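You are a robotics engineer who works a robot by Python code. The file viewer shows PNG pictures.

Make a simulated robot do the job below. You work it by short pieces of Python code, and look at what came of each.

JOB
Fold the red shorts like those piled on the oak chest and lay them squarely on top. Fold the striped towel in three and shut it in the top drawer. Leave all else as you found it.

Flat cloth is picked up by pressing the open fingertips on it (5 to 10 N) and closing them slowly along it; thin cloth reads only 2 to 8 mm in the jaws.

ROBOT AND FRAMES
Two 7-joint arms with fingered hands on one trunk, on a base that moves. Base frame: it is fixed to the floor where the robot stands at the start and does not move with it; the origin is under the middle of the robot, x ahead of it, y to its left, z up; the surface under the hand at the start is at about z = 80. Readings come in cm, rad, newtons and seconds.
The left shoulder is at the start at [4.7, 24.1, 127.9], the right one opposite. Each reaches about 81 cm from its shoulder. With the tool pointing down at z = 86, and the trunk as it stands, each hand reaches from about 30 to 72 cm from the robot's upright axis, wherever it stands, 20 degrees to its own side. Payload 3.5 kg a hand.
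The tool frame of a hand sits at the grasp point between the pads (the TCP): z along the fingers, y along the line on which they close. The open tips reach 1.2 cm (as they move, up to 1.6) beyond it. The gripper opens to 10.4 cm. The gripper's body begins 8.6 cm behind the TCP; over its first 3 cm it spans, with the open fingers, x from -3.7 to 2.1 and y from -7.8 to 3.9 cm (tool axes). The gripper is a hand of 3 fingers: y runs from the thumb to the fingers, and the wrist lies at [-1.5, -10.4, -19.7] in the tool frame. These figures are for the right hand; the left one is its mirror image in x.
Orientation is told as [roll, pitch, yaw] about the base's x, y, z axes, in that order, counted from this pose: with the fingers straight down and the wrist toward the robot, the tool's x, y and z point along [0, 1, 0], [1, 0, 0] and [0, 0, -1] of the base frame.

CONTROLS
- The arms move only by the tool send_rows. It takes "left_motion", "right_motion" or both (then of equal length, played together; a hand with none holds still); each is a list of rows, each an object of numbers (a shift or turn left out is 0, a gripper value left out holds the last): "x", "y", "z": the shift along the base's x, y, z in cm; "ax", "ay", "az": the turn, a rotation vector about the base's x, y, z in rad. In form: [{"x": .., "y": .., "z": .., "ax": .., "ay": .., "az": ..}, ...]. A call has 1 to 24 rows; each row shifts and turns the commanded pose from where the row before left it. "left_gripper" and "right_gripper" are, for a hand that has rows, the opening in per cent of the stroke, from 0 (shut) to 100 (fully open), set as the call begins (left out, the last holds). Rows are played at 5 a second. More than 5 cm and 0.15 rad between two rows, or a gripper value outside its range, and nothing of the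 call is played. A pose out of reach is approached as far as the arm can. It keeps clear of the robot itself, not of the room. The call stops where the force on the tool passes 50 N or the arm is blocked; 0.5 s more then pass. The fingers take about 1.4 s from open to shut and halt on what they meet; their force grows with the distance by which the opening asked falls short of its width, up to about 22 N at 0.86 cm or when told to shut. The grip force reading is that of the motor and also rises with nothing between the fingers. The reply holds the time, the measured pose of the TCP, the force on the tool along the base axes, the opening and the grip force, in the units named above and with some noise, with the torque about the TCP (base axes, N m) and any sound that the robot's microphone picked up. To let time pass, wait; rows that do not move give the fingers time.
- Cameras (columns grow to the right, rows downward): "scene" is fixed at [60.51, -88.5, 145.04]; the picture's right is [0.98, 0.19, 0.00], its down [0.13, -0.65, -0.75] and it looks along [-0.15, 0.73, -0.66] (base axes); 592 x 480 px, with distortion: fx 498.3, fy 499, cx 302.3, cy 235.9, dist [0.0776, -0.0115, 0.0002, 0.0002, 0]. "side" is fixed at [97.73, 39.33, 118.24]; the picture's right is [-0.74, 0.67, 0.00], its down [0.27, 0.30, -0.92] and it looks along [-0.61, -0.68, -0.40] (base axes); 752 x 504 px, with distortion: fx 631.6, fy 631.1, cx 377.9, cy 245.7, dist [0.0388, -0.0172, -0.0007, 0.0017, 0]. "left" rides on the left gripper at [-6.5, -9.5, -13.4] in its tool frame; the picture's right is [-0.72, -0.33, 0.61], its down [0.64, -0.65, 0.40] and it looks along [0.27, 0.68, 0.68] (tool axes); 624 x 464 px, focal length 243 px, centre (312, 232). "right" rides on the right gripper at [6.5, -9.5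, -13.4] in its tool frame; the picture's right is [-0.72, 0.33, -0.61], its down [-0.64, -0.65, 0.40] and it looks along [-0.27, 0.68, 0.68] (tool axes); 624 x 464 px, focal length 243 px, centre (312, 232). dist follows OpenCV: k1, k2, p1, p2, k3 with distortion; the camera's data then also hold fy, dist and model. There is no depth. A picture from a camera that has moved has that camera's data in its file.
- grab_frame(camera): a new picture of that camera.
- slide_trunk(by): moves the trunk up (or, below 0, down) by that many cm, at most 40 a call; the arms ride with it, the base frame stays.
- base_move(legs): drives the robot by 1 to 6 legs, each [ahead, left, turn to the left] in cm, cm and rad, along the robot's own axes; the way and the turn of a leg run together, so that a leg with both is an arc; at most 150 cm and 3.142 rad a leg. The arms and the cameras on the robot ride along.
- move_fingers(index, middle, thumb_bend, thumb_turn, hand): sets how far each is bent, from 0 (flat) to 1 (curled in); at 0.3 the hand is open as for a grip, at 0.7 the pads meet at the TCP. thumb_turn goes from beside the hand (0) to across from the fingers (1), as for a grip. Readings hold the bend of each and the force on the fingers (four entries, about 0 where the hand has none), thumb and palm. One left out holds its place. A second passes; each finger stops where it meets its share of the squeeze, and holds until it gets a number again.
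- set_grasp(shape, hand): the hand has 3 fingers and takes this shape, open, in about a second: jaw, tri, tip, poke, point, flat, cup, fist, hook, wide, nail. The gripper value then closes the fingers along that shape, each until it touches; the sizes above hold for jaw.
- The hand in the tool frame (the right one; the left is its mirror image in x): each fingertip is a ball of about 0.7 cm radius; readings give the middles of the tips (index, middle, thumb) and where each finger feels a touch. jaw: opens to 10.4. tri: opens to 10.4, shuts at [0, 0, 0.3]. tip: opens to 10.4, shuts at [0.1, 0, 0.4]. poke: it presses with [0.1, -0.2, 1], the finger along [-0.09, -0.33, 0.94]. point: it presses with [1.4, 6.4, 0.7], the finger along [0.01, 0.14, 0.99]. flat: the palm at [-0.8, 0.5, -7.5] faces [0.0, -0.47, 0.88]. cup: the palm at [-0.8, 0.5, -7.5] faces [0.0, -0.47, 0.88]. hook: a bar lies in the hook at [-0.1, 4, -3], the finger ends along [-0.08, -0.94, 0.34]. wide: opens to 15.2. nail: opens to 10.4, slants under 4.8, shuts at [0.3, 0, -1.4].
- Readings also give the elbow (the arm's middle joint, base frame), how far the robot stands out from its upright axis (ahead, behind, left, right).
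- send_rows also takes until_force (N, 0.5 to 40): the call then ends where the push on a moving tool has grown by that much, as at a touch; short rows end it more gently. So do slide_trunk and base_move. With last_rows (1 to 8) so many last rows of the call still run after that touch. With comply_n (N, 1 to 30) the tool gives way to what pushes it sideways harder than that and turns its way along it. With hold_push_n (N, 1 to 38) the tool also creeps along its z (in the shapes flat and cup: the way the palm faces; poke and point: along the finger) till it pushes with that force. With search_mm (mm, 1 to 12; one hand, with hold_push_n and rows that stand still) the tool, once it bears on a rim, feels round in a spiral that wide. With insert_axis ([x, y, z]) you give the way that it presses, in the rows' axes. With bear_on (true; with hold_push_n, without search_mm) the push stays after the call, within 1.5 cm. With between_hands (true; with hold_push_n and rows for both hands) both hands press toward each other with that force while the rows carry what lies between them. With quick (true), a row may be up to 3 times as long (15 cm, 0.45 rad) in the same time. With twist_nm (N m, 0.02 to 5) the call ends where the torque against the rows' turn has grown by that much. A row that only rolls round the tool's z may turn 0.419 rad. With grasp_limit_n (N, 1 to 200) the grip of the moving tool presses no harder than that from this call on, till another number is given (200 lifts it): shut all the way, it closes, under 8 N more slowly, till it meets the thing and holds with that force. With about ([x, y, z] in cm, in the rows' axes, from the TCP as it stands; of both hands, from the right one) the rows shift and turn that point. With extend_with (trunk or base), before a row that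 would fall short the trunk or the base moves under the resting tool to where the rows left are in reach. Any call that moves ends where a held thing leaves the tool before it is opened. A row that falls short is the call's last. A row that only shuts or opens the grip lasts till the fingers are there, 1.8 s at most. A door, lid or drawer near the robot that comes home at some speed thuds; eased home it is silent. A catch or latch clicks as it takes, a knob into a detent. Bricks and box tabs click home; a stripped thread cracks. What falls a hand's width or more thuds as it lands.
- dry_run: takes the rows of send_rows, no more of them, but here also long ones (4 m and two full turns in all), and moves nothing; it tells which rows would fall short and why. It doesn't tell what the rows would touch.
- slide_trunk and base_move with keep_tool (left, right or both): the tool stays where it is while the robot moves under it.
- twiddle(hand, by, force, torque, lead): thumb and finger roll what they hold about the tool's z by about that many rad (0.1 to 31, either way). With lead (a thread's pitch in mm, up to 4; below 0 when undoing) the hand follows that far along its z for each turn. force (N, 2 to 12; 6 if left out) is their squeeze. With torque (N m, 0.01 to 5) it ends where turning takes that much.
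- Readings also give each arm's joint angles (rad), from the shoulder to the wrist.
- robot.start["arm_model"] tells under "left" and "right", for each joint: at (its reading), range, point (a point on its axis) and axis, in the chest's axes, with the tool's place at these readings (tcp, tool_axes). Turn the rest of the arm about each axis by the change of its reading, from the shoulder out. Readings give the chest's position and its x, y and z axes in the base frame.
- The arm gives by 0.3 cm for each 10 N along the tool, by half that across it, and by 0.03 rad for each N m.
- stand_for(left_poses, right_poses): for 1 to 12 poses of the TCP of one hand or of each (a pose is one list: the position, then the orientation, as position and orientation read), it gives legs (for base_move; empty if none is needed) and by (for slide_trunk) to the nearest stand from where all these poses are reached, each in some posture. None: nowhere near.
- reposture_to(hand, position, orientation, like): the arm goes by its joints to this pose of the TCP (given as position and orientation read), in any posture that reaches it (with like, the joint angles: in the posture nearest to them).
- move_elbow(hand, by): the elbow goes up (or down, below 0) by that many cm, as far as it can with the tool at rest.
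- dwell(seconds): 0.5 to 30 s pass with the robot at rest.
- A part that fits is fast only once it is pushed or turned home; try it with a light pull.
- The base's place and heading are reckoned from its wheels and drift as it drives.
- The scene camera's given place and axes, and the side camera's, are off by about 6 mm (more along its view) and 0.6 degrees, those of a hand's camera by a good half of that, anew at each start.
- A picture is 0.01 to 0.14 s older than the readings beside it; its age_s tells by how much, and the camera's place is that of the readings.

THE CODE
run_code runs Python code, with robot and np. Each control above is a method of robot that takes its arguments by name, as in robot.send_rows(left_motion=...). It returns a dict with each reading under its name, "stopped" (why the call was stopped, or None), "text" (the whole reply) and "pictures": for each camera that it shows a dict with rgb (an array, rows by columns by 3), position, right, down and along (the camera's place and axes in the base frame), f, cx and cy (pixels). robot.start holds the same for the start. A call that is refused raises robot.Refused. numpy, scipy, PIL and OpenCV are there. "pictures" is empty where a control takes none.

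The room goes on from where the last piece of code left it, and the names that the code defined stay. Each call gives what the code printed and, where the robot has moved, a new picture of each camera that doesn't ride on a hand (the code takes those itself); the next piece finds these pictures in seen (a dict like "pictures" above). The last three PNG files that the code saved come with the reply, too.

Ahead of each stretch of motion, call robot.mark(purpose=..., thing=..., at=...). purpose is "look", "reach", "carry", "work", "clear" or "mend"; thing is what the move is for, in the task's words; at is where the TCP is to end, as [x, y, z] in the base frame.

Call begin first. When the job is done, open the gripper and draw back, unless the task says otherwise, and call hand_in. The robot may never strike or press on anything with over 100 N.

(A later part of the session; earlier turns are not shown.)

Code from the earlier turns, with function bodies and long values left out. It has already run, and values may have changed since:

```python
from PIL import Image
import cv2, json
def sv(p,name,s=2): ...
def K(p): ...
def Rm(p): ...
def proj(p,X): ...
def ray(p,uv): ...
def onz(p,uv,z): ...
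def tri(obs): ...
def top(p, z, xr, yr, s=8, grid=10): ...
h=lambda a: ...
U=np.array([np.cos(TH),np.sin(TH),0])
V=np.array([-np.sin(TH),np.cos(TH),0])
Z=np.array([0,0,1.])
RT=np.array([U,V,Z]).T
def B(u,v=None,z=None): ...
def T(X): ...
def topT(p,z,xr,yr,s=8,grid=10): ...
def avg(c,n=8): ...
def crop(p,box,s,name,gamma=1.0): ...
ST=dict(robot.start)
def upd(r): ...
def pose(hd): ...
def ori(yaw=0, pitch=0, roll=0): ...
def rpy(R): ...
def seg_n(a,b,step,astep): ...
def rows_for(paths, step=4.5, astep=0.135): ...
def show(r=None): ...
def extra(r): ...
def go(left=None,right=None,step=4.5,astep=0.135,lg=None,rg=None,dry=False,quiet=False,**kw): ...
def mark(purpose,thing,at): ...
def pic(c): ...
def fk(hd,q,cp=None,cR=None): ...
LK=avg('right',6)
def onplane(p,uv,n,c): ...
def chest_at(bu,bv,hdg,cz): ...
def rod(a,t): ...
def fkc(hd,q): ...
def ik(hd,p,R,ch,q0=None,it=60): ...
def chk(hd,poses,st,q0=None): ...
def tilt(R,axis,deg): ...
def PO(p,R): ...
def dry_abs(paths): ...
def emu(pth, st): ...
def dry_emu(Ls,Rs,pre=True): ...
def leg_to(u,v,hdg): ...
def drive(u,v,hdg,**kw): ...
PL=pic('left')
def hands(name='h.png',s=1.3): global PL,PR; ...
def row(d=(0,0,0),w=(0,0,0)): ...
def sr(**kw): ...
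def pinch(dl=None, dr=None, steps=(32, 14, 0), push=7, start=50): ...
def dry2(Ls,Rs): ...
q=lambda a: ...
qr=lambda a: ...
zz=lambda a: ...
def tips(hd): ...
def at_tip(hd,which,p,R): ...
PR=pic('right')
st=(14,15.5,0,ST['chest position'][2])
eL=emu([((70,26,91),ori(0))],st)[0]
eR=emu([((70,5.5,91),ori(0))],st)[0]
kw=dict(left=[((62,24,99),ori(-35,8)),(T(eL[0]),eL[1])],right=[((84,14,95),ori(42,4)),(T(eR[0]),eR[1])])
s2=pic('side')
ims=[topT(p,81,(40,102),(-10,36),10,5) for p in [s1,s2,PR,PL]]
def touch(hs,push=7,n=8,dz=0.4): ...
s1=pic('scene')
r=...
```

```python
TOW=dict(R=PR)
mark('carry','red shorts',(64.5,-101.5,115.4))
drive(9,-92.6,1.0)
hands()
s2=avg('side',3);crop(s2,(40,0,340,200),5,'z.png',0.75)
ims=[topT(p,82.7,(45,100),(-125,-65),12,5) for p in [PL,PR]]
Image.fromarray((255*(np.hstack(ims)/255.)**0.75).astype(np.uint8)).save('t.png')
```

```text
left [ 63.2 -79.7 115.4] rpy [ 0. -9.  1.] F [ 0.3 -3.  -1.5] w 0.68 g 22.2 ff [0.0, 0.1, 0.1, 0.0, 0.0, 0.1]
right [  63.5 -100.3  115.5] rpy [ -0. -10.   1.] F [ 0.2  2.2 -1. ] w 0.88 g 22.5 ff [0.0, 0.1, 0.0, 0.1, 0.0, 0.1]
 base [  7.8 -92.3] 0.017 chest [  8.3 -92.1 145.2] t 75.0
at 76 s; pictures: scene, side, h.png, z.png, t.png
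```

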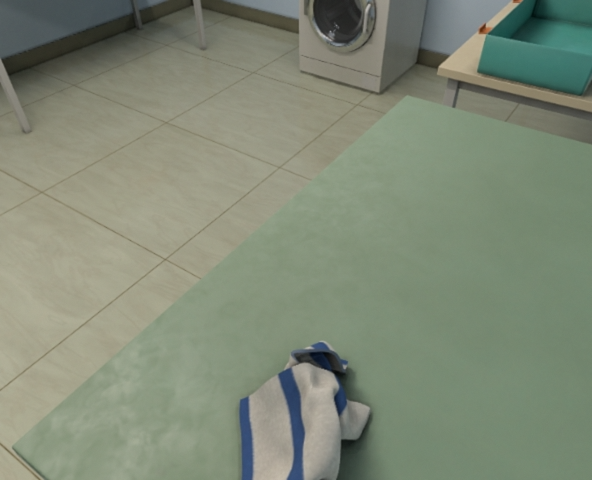

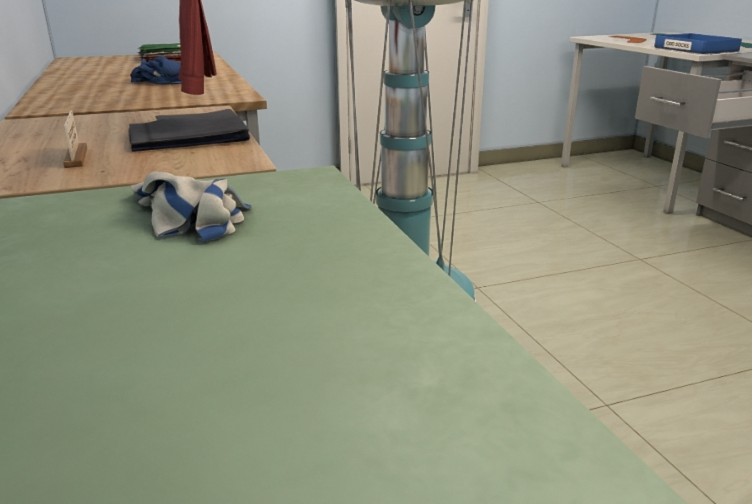

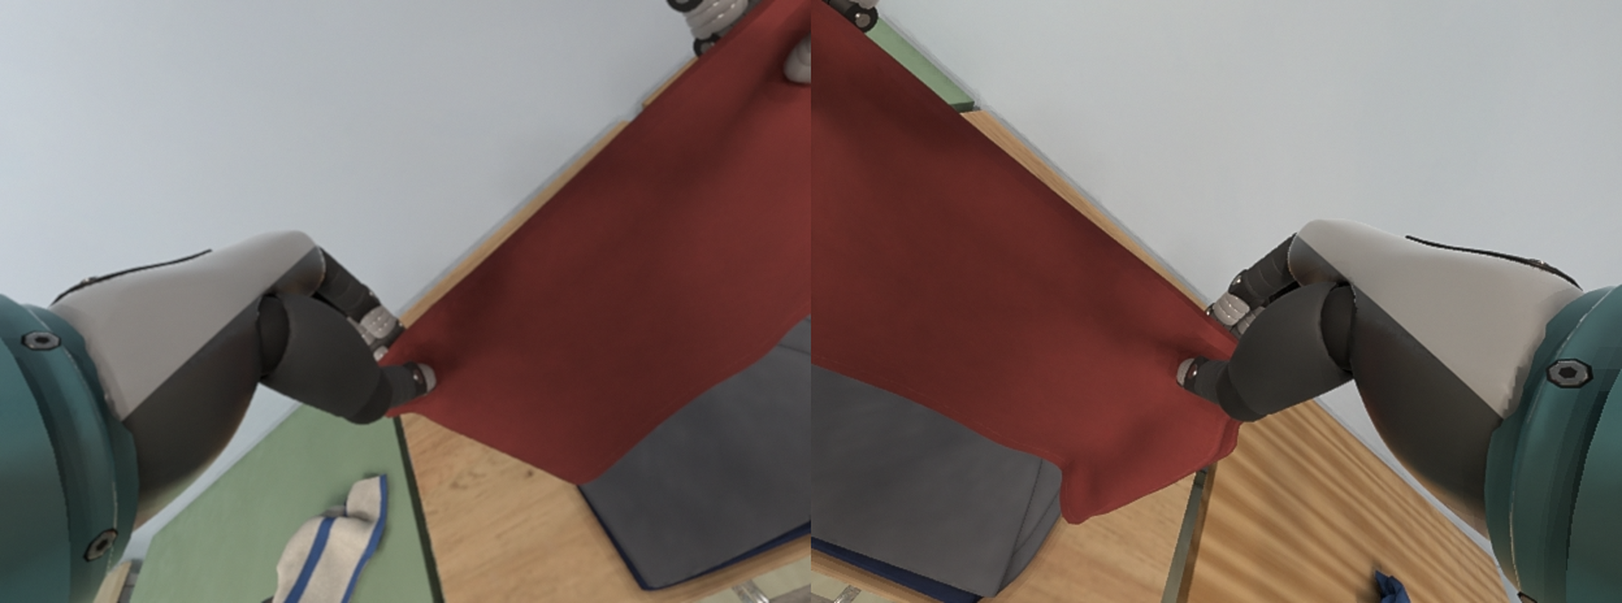

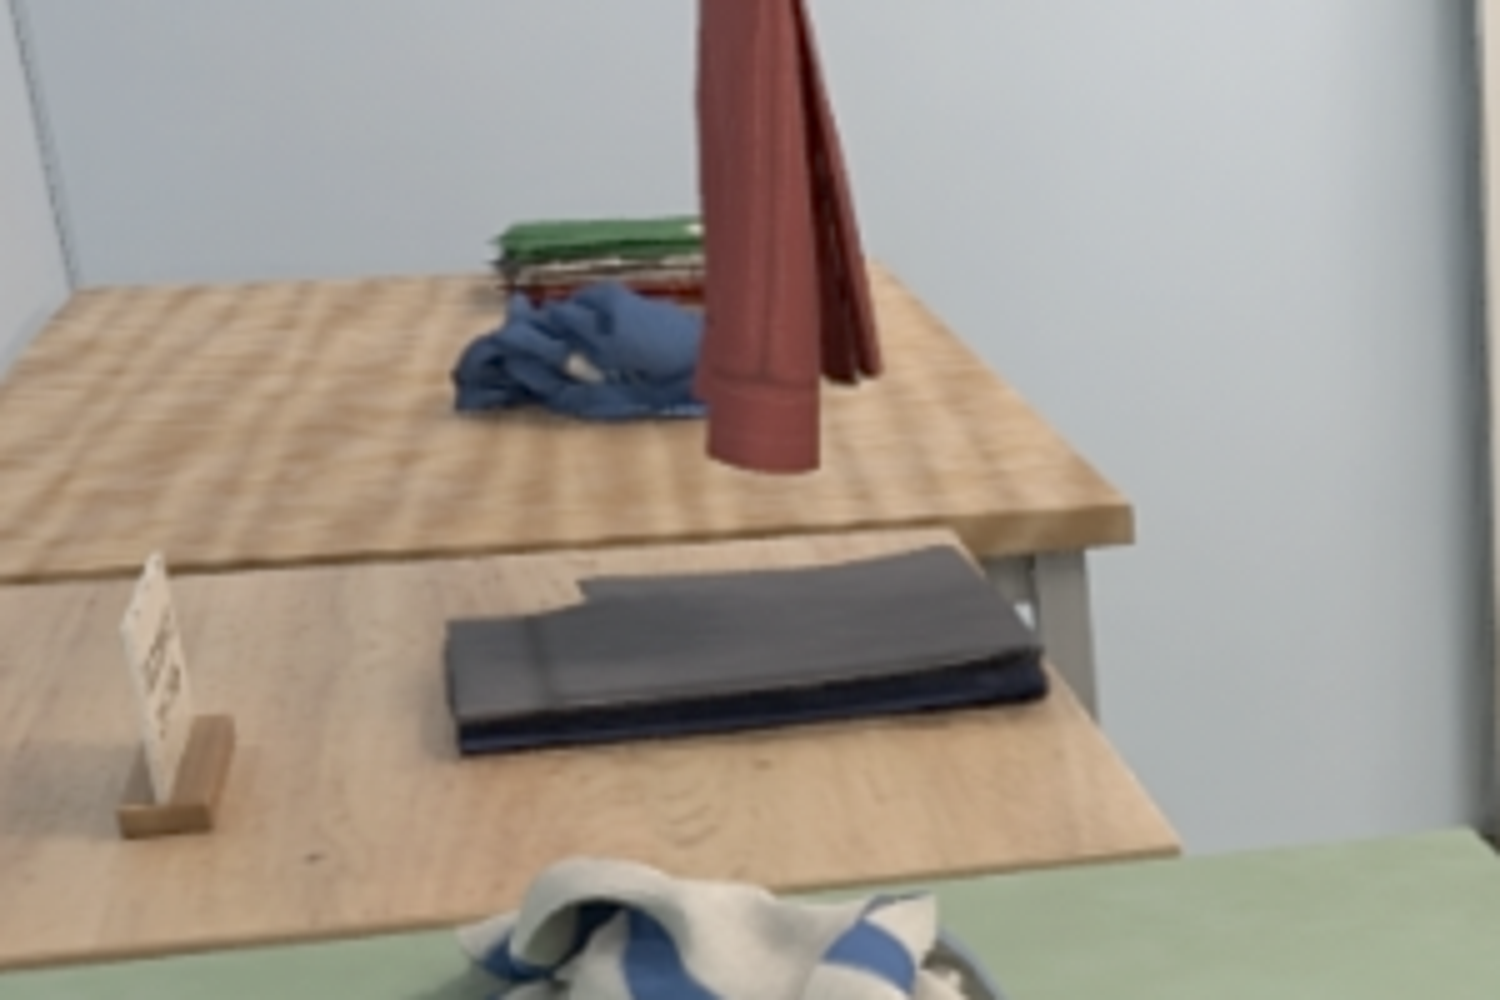

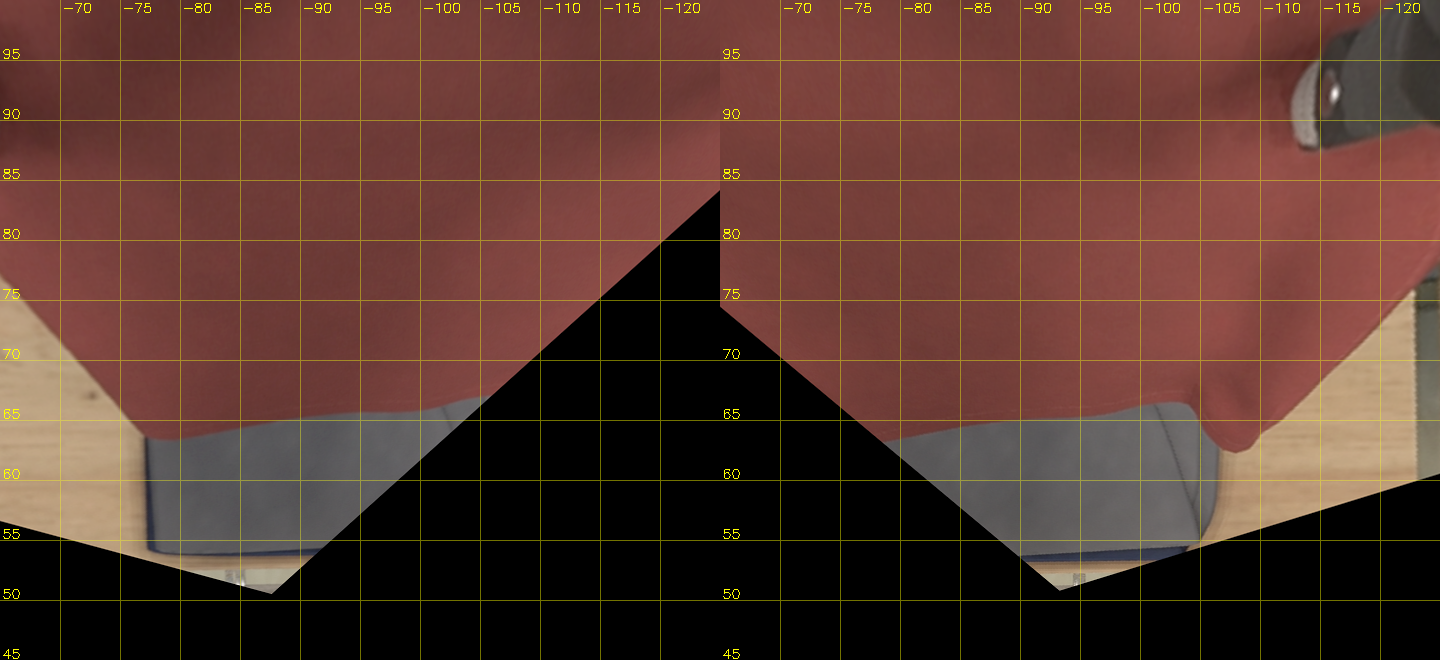

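```python
zz=lambda a:(40+a[0]/5,a[1]/5)
print(T(onplane(s2,[zz((710,458)),zz((815,468)),zz((850,383)),zz((880,375))],V,-80)).round(1))
print(T(onplane(s2,[zz((850,383)),zz((880,375))],V,-105)).round(1))
print(tri([(PL,q((592,484))),(s2,zz((875,378)))])[0]@RT)
vl,vr=-79.8,-100.3
def lay(u,z,p): return ((u-0.17,vl,z),ori(1,p)),((u+0.17,vr,z),ori(1,p))
cz2=ST['chest position'][2]-10
st=(7.8,-92.3,0.97,cz2)
W=[(79.5,105.4,12),(79,102,15),(69,93,38),(58,84.8,55),(48,85.5,55)]
dry2([([lay(*w)[0] for w in W],st)],[([lay(*w)[1] for w in W],st)])
```

```text
[[ 68.5 -80.   92.7]
 [ 63.9 -80.   92. ]
 [ 61.9 -80.   95.7]
 [ 60.5 -80.   96. ]]
[[  59.7 -105.    92. ]
 [  58.1 -105.    92.4]]
[ 60.22088899 -81.01699675  95.61398464]
5 5 every row is in reach
at 76 s; pictures: scene, side
```

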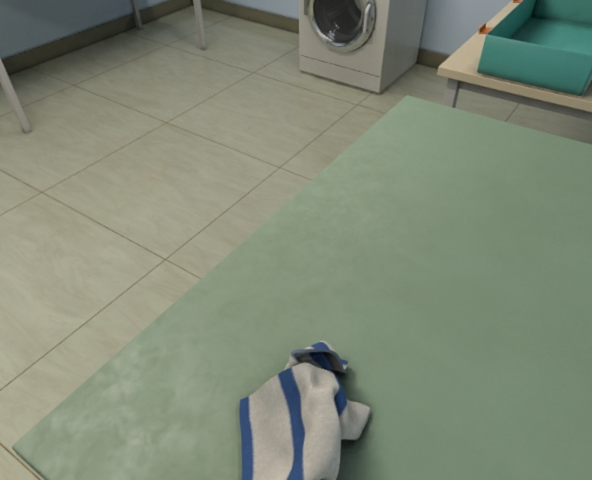

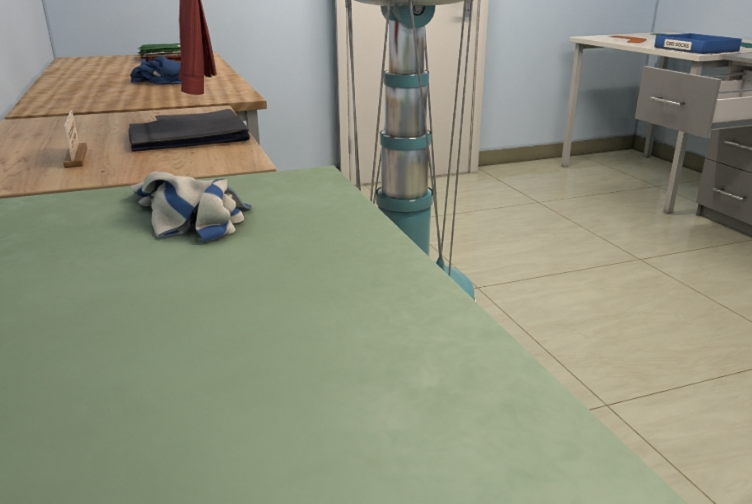

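```python
mark('carry','red shorts',(80,vr,107))
W=[(80,117,12)]
r=go(left=[lay(*w)[0] for w in W],right=[lay(*w)[1] for w in W],step=3,dry=True)
if 'every row' in r['text']:
    go(left=[lay(*w)[0] for w in W],right=[lay(*w)[1] for w in W],step=2.5,quiet=True)
    r=upd(robot.slide_trunk(by=-10));show(r)
s2=avg('side',3);crop(s2,(40,0,340,200),4,'z.png',0.75)
```

```text
6 rows; every row is in reach
left fingertips at the last pose, as now bent (base frame): [[44.2, -104.5, 116.8], [44.5, -103.4, 116.8], [42.5, -103.9, 116.6]]
right fingertips at the last pose, as now bent (base frame): [[37.3, -123.2, 116.9], [36.7, -124.7, 116.9], [35.3, -122.9, 116.5]]
left [ 79.9 -79.8 107.1] rpy [ -0. -12.   1.] F [-0.5 -0.5 -1.6] w 0.68 g 21.6 ff [0.0, 0.1, 0.1, 0.0, 0.0, 0.0]
right [  80.2 -100.3  107.1] rpy [ -0. -12.   1.] F [ 0.7  0.8 -1.4] w 0.88 g 21.7 ff [0.0, 0.1, 0.0, 0.1, 0.0, 0.0]
 base [  7.8 -92.3] 0.017 chest [  9.4 -92.1 135.2] t 79.8
at 80 s; pictures: scene, side, z.png
```

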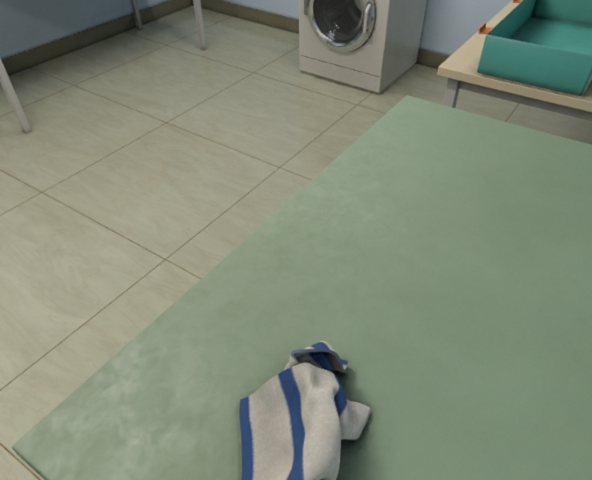

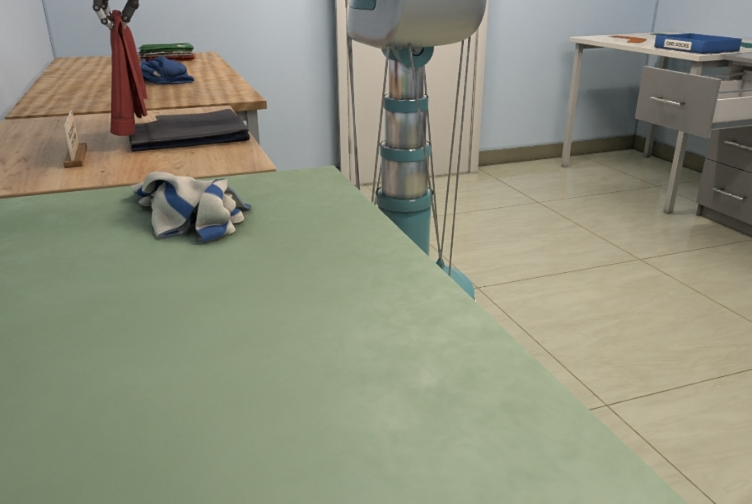

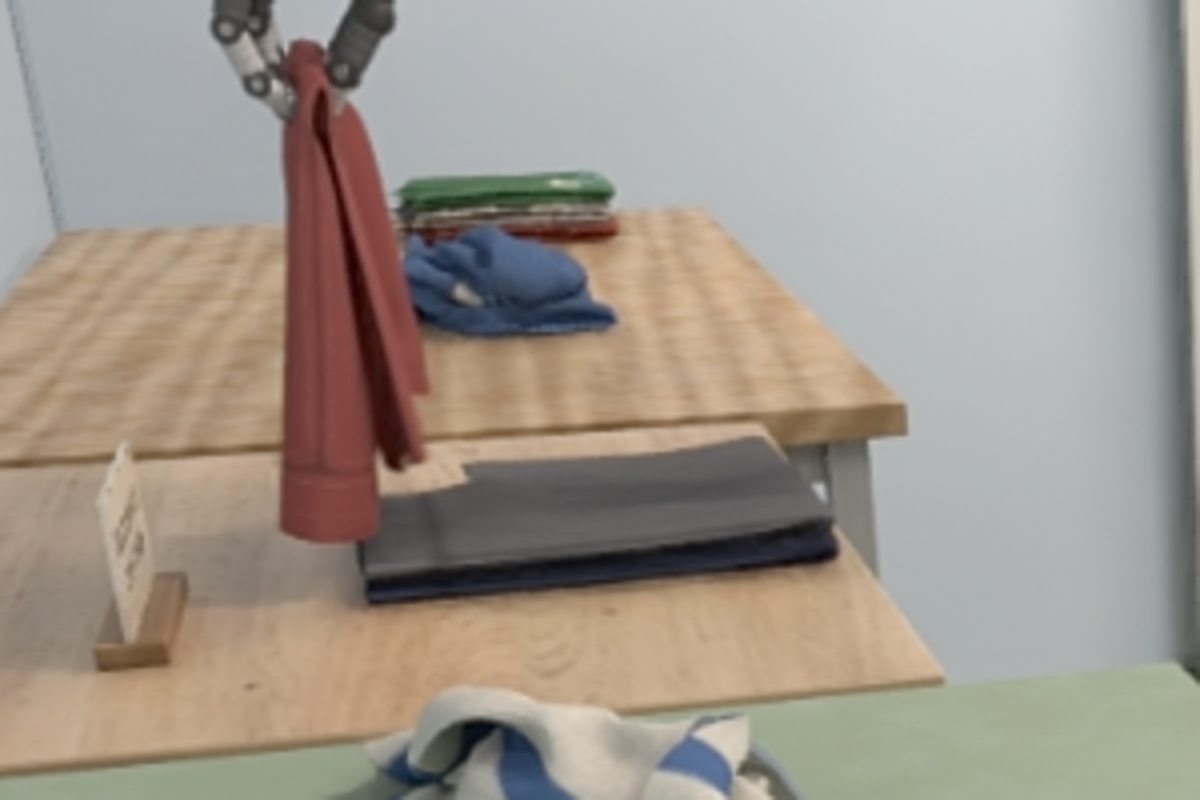

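```python
mark('carry','red shorts',(58.3,vr,84.8))
W=[(79.3,105,13),(77.6,102.7,16),(74,101.2,22),(71.5,98.8,27)]
go(left=[lay(*w)[0] for w in W],right=[lay(*w)[1] for w in W],step=1.5)
s2=avg('side',3);crop(s2,(60,20,300,180),5,'z.png',0.75);hands()
```

```text
> left joints allow a turn about the tool's z of: [0.873, -0.873]
  > right joints allow a turn about the tool's z of: [1.396, -0.873]
left [ 71.1 -79.8  98.6] rpy [ -0. -27.   1.] F [ 0.6 -0.1 -1.4] w 0.44 g 22.1 ff [0.0, 0.0, 0.0, 0.0, 0.0, 0.0]
right [  71.8 -100.2   98.5] rpy [  0. -27.   1.] F [-0.3 -0.1  0.4] w 0.85 g 22.0 ff [0.1, 0.0, 0.1, 0.0, 0.0, 0.0]
 base [  7.8 -92.3] 0.017 chest [  9.4 -92.1 135.2] t 83.1
at 84 s; pictures: scene, side, z.png, h.png
```

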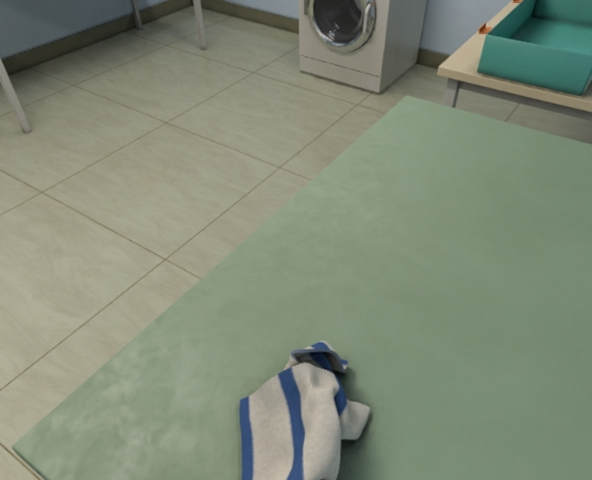

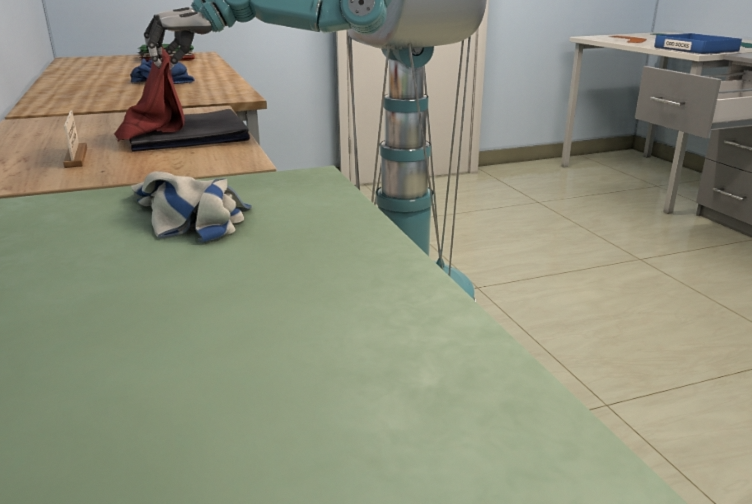

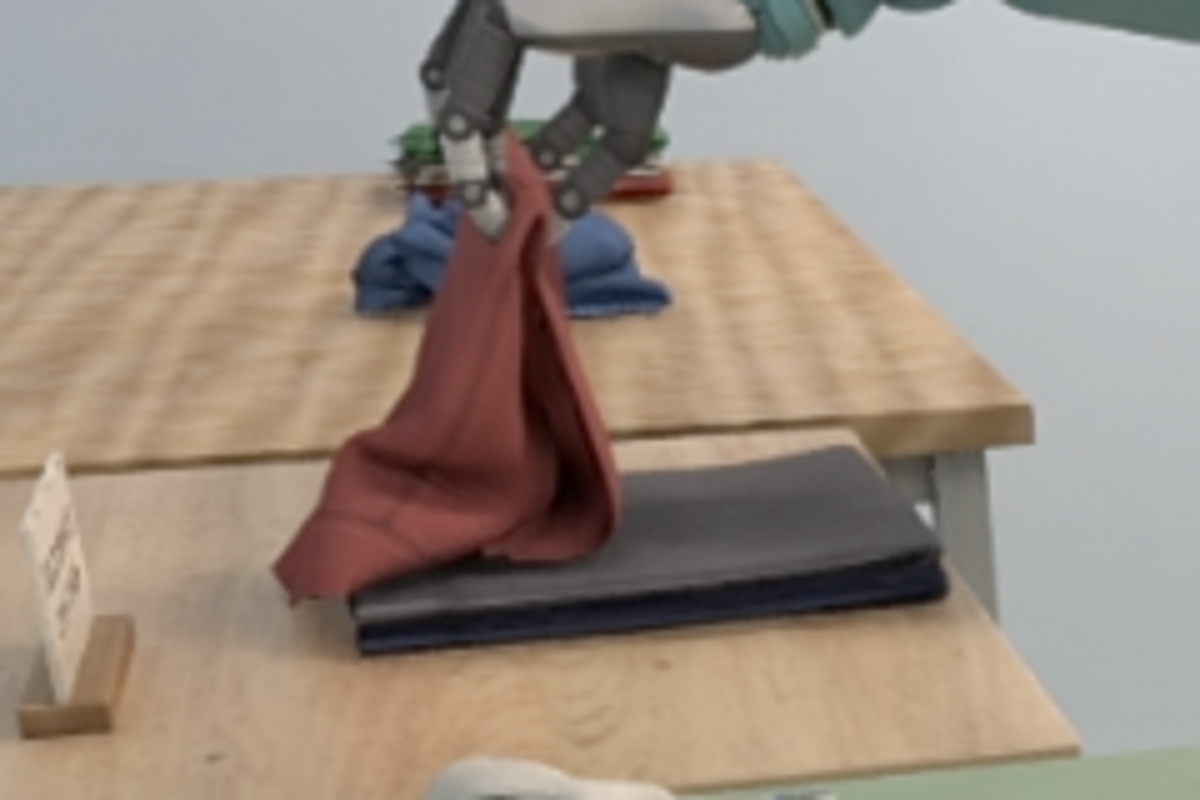

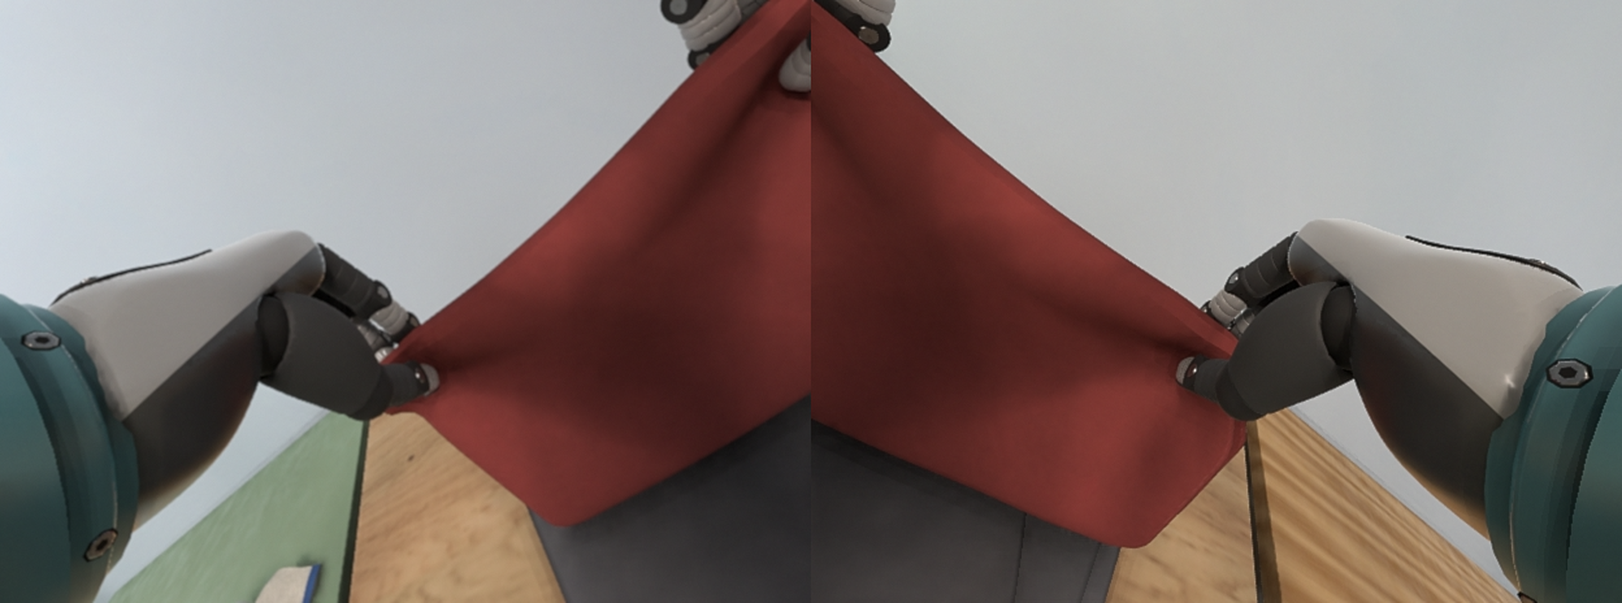

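```python
W=[(65,93,40),(60,88,50),(57.8,85.2,55)]
go(left=[lay(*w)[0] for w in W],right=[lay(*w)[1] for w in W],step=1.8)
s2=avg('side',3);crop(s2,(80,50,300,180),6,'z.png',0.75);hands()
print(tips('left').round(1),tips('right').round(1))
```

```text
> left joints allow a turn about the tool's z of: [5.236, -0.698]
  > right joints allow a turn about the tool's z of: [0.524, -5.236]
left [ 57.7 -79.8  85.4] rpy [ -0. -55.   1.] F [ 1.8 -0.8  2.3] w 0.09 g 22.2 ff [0.0, 0.1, 0.0, 0.0, 0.0, 0.0]
right [  57.8 -100.3   85.3] rpy [  0. -55.   1.] F [0.1 0.4 0.2] w 0.85 g 22.2 ff [0.0, 0.0, 0.0, 0.0, 0.0, 0.0]
 base [  7.8 -92.3] 0.017 chest [  9.4 -92.1 135.2] t 86.8
[[ 58.5 -80.5  85.6]
 [ 58.3 -78.5  85.7]
 [ 57.3 -80.   84.3]] [[  58.7  -99.5   86. ]
 [  58.8 -101.4   86. ]
 [  57.5 -100.2   84.5]]
at 87 s; pictures: scene, side, z.png, h.png
```

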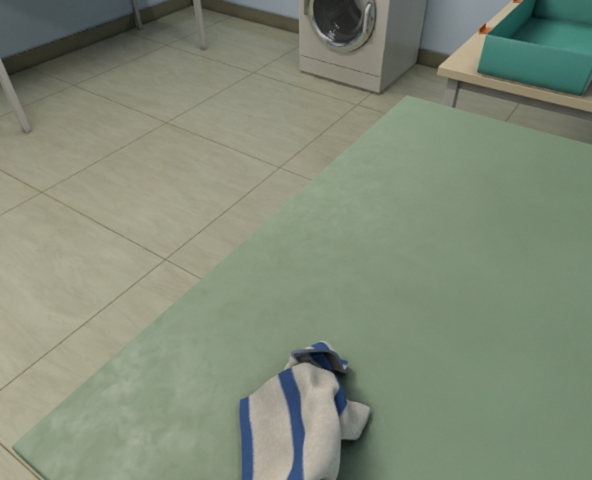

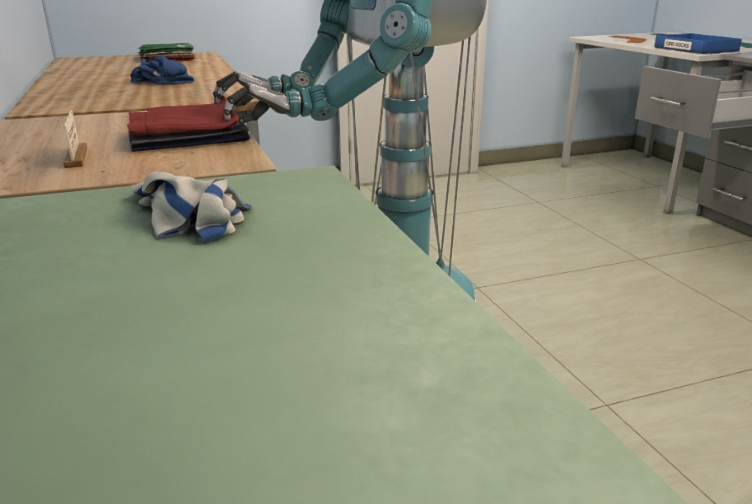

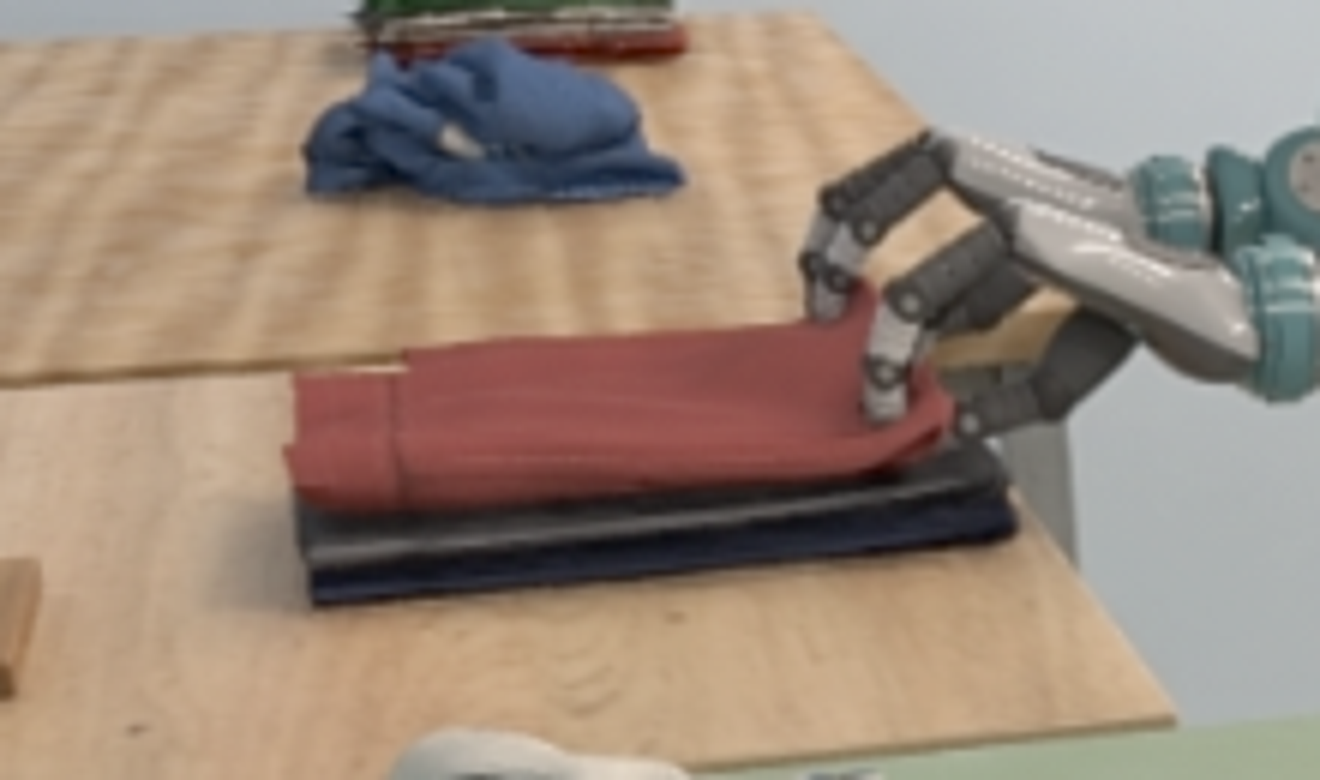

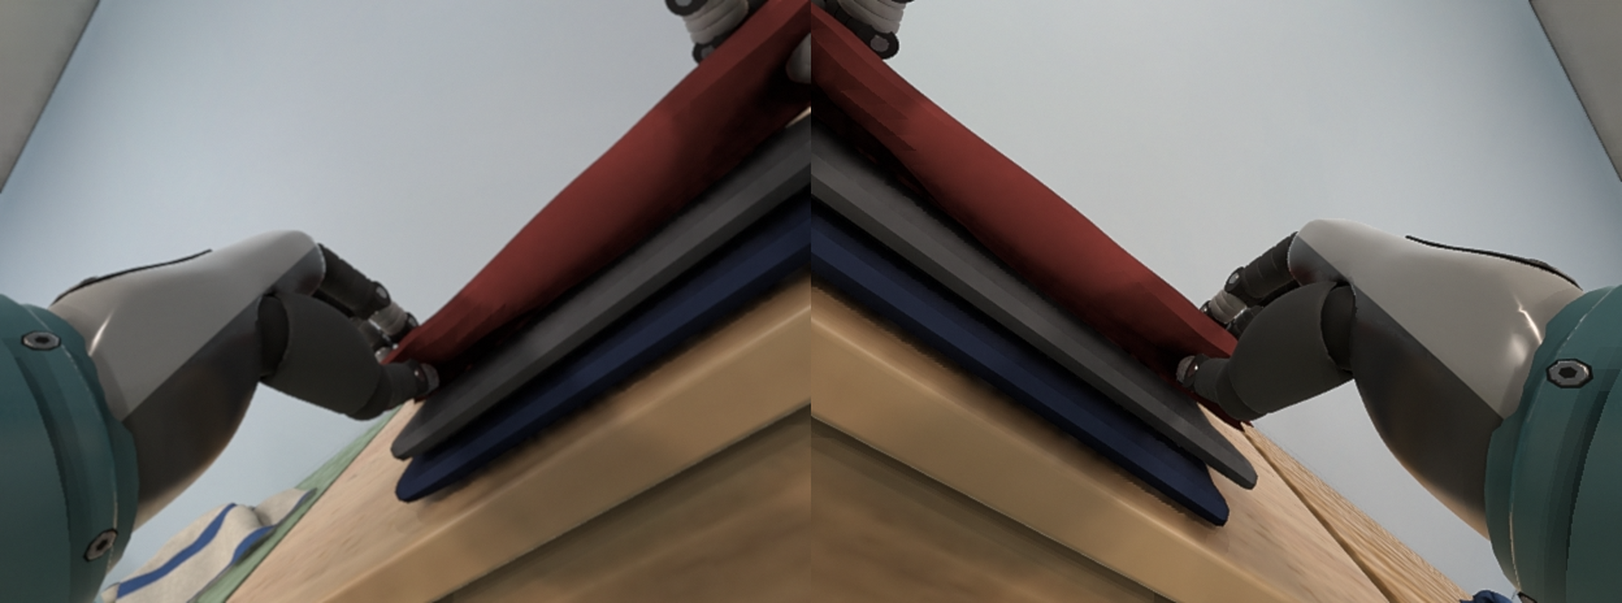

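```python
mark('clear','red shorts',(44,vr,88))
W=[(57.1,85.4,55)]
go(left=[lay(*w)[0] for w in W],right=[lay(*w)[1] for w in W],quiet=True)
d=np.array([0.3,0,2.1])
sr(left_motion=[row(d/3)]*3+[row()],right_motion=[row(d/3)]*3+[row()],left_gripper=50,right_gripper=50)
print(tips('left').round(1),tips('right').round(1))
W=[(50,87.7,55),(42,92,45)]
go(left=[lay(*w)[0] for w in W],right=[lay(*w)[1] for w in W],step=2.5)
s2=avg('side',3);crop(s2,(80,50,300,180),6,'z.png',0.75);hands()
```

```text
> left joints allow a turn about the tool's z of: [5.411, -0.698]
  > right joints allow a turn about the tool's z of: [0.524, -5.411]
left [ 57.2 -79.8  87.3] rpy [  1. -55.   1.] F [ 0.4 -0.4  0.6] w 5.16 g 0.1 ff [0.0, 0.0, 0.0, 0.0, 0.1, 0.1]
right [  57.5 -100.2   87.5] rpy [ -0. -55.   1.] F [-0.3 -0.   0.4] w 5.25 g 0.0 ff [0.0, 0.1, 0.0, 0.1, 0.0, 0.0]
 base [  7.8 -92.3] 0.017 chest [  9.4 -92.1 135.2] t 88.7
[[ 59.4 -80.3  89.8]
 [ 59.3 -78.7  89.8]
 [ 55.5 -79.8  84.4]] [[  59.6  -99.6   90. ]
 [  59.8 -101.2   90. ]
 [  55.8 -100.2   84.6]]
  > left joints allow a turn about the tool's z of: [5.061, -0.873]
  > right joints allow a turn about the tool's z of: [0.698, -5.061]
left [ 42.  -79.8  92. ] rpy [ -0. -45.   1.] F [-0.7 -0.6  0.4] w 5.16 g 0.0 ff [0.0, 0.1, 0.0, 0.0, 0.0, 0.1]
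right [  42.3 -100.5   91.9] rpy [  0. -45.   1.] F [0.4 0.4 0.4] w 5.25 g 0.1 ff [0.0, 0.1, 0.0, 0.1, 0.0, 0.0]
 base [  7.8 -92.3] 0.017 chest [  9.4 -92.1 135.2] t 90.6
at 91 s; pictures: scene, side, z.png, h.png
```

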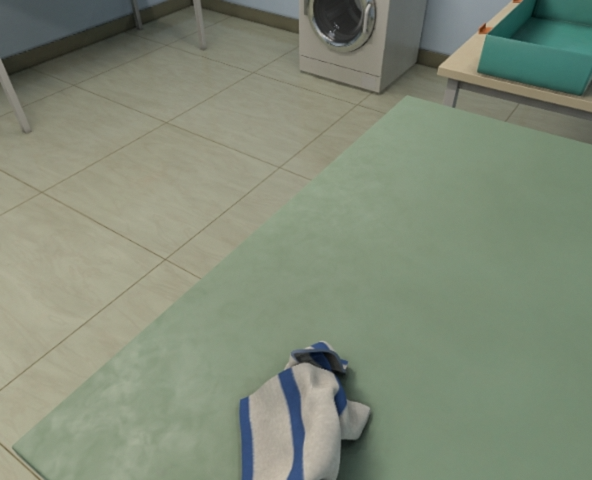

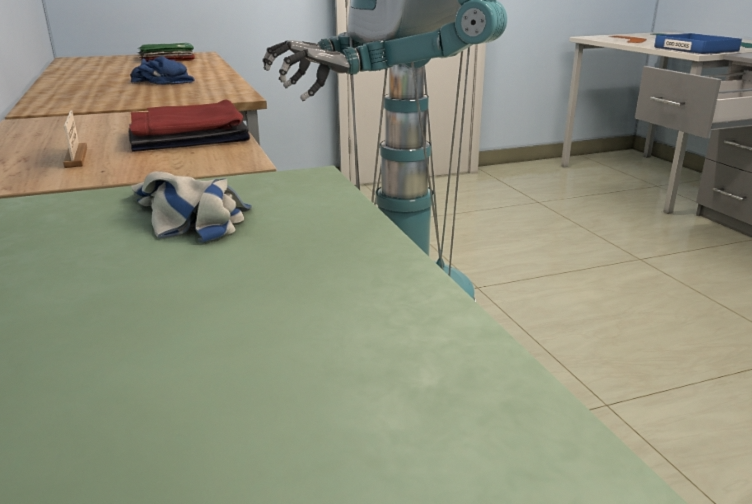

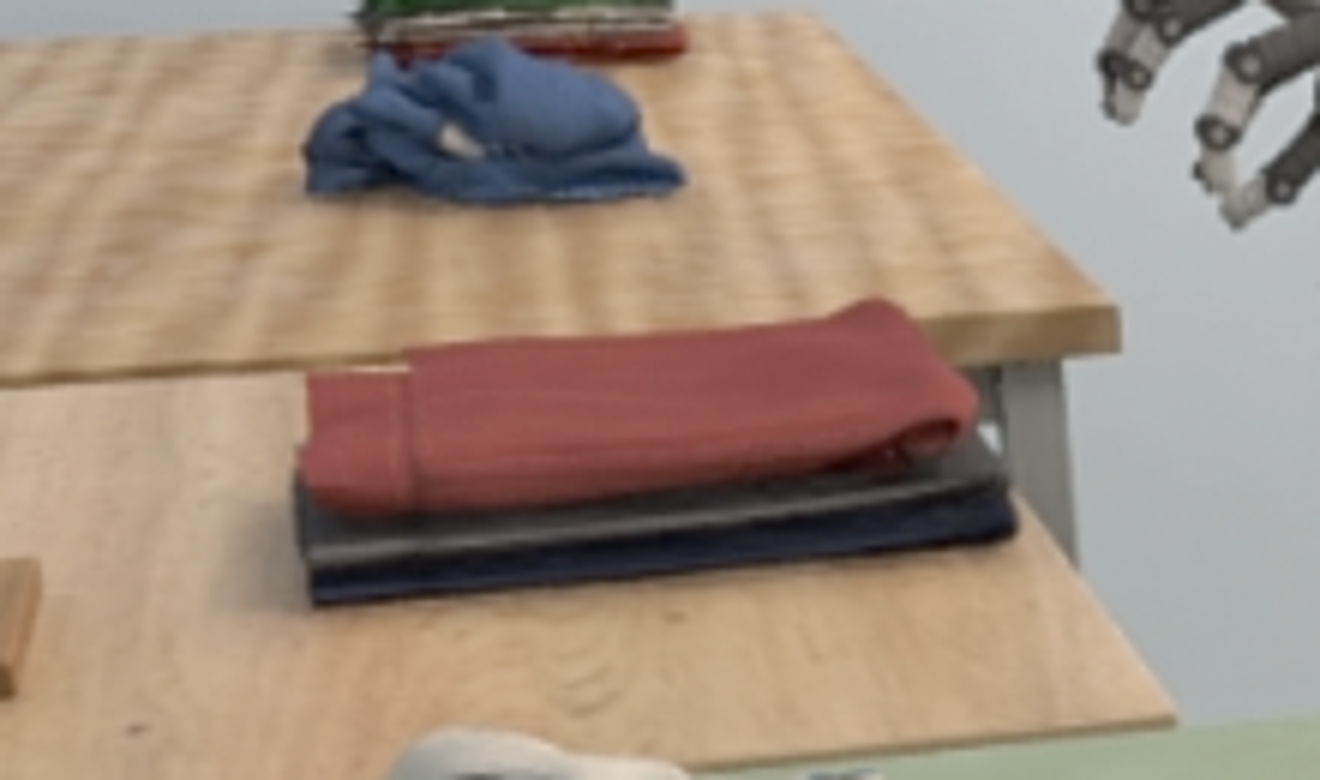

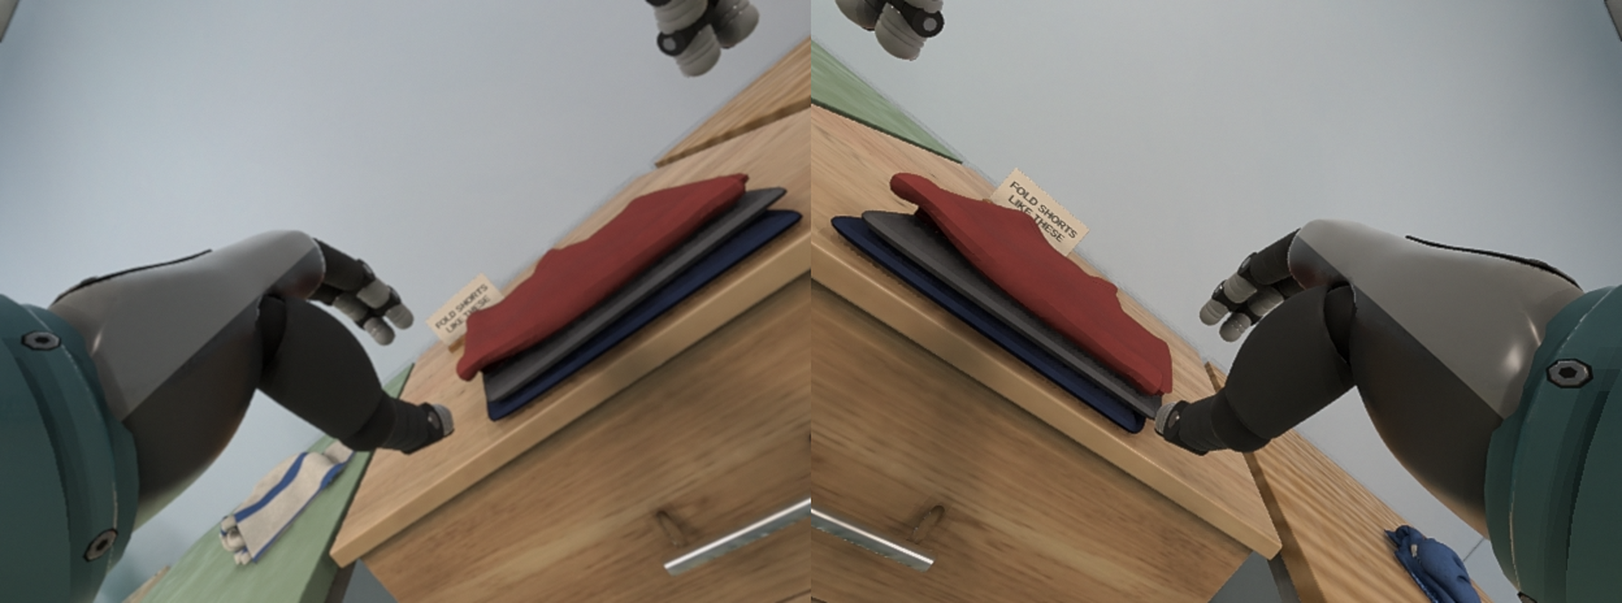

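```python
PL=avg('left',4);PR=avg('right',4)
def rect(p,yaw=0,pitch=30,f=500,w=900,hh=700):
    # re-render a camera picture with level axes
    a=B(np.cos(np.radians(yaw))*np.cos(np.radians(pitch)),np.sin(np.radians(yaw))*np.cos(np.radians(pitch)),-np.sin(np.radians(pitch)))
    r=np.cross(a,Z);r/=np.linalg.norm(r);d=np.cross(a,r)
    x,y=np.meshgrid((np.arange(w)-w/2)/f,(np.arange(hh)-hh/2)/f)
    D=a+x[...,None]*r+y[...,None]*d
    uv=proj(p,p['position']+D.reshape(-1,3)*50).astype(np.float32)
    im=cv2.remap(p['rgb'],uv[:,0].reshape(x.shape),uv[:,1].reshape(x.shape),cv2.INTER_CUBIC)
    return dict(rgb=im,position=p['position'],right=r,down=d,along=a,f=f,cx=w/2,cy=hh/2)
QL=rect(PL,-10,25,750,900,800);QR=rect(PR,10,25,750,900,800)
Image.fromarray((255*(np.hstack([QL['rgb'],QR['rgb']])/255.)**0.8).astype(np.uint8)).save('t.png')
print(T(PL['position']),T(PR['position']))
```

```text
[ 26.00972336 -86.65868676  94.96      ] [ 25.73158838 -94.13590154  94.7       ]
at 91 s; pictures: t.png
```

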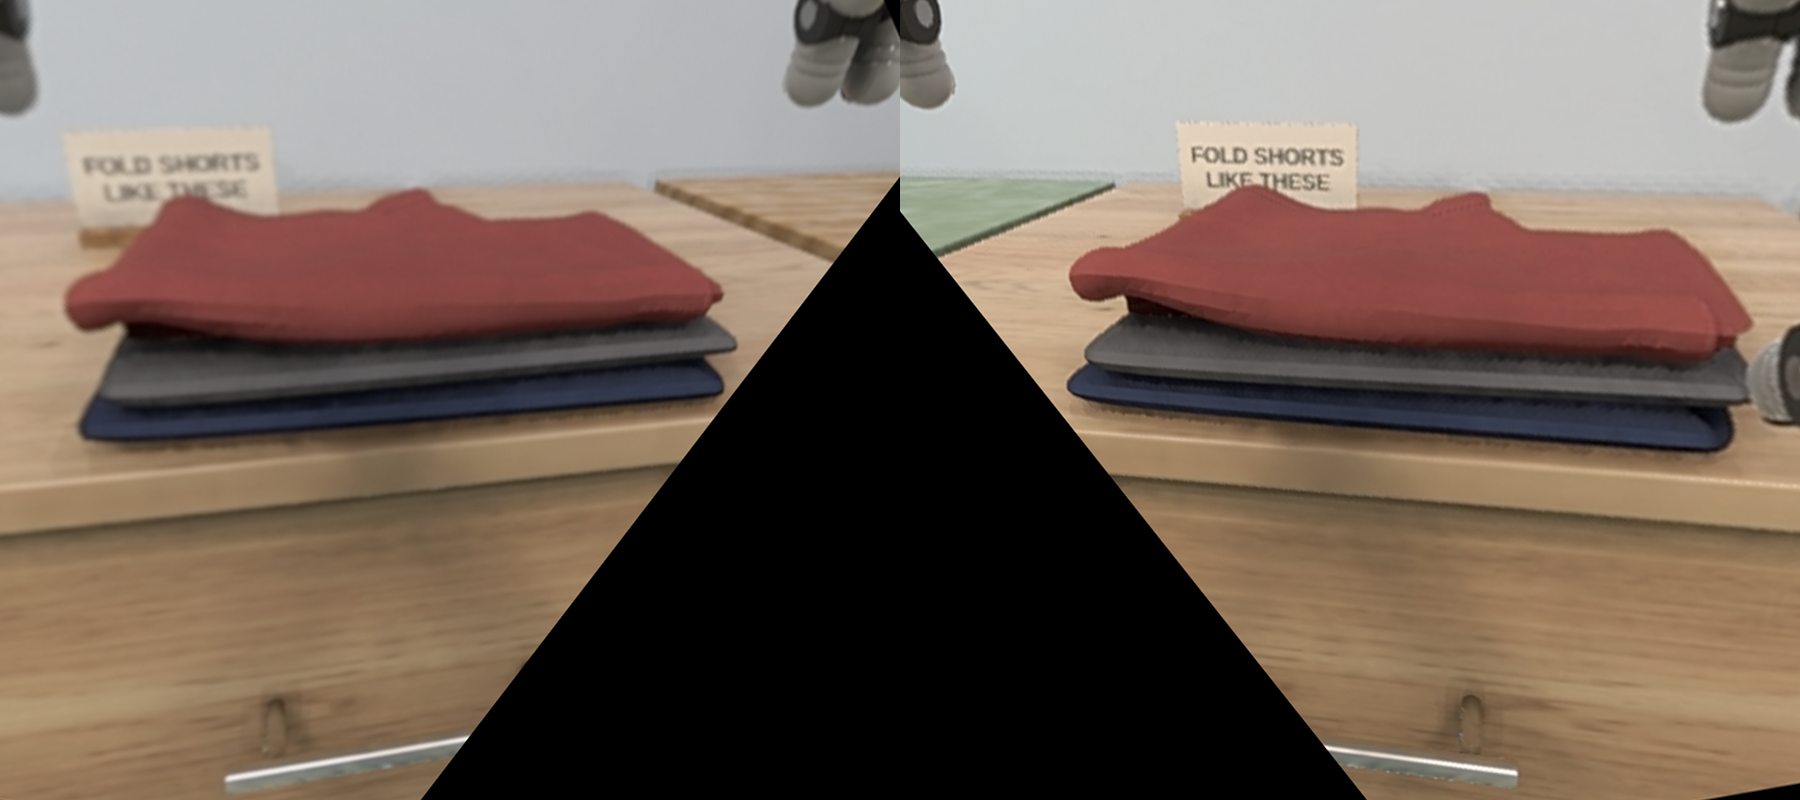

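```python
def st2(nm,a,b):
    X,e=tri([(QL,a),(QR,(b[0]-900,b[1]))]);print(nm,T(X).round(1),np.round(e,2));return T(X)
st2('red nearL',(68,297),(1071,272));st2('red nearR',(712,290),(1712,312));st2('grey nearL',(102,393),(1086,353));st2('grey nearR',(736,343),(1750,395))
st2('band L',(182,197),(1252,186));st2('band R',(422,189),(1482,194));st2('hem R',(592,213),(1668,231))
# handle: left end by left camera, right end by right camera, plus the earlier view from above
zz=lambda a:(150+a[0]/10,230+a[1]/10)
LK2=dict(LK);LK2['position']=LK['position']+B(-0.45,1.75,0)
X,e=tri([(QL,(226,783)),(LK2,zz((665,660)))]);print('handle L',T(X).round(1),e)
X,e=tri([(QR,(1517-900,778)),(LK2,zz((1150,215)))]);print('handle R',T(X).round(1),e)
print('post roots on plane',[T(onplane(QL,[(275,703)],U,u)).round(1) for u in(53.5,54.5)],[T(onplane(QR,[(1471-900,700)],U,u)).round(1) for u in (53.5,54.5)])
print('top edge',T(onplane(QL,[(10,486),(660,430)],Z,79.9)).round(1),T(onplane(QR,[(200,432),(890,480)],Z,79.9)).round(1))
print('under top',T(onplane(QL,[(10,534)],U,52.3)).round(1))
crop(QL,(200,680,480,800),5,'z.png')
```

```text
red nearL [ 52.8 -78.   86.9] [0.3 0.3]
red nearR [  53.8 -102.6   86. ] [0.05 0.05]
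grey nearL [ 51.7 -78.8  83.8] [0.21 0.21]
grey nearR [  55.1 -105.    82.6] [0.3 0.3]
band L [ 76.4 -78.4  86.4] [0.15 0.15]
band R [ 78.2 -93.9  86.1] [0.21 0.21]
hem R [  77.4 -106.    84.3] [0.2 0.2]
handle L [ 49.5 -80.9  66.4] [0.18675415662256387, 0.18675415662257056]
handle R [ 49.3 -97.5  66.2] [0.18954919853938676, 0.18954919853940602]
post roots on plane [array([[ 53.5, -83. ,  66.6]]), array([[ 54.5, -82.9,  65.6]])] [array([[ 53.5, -95.3,  65.8]]), array([[ 54.5, -95.3,  64.7]])]
top edge [[  53.1  -74.4   79.9]
 [  53.2 -100.8   79.9]] [[  51.9  -78.7   79.9]
 [  52.8 -106.3   79.9]]
under top [[ 52.3 -74.3  78.3]]
at 91 s; pictures: z.png
```

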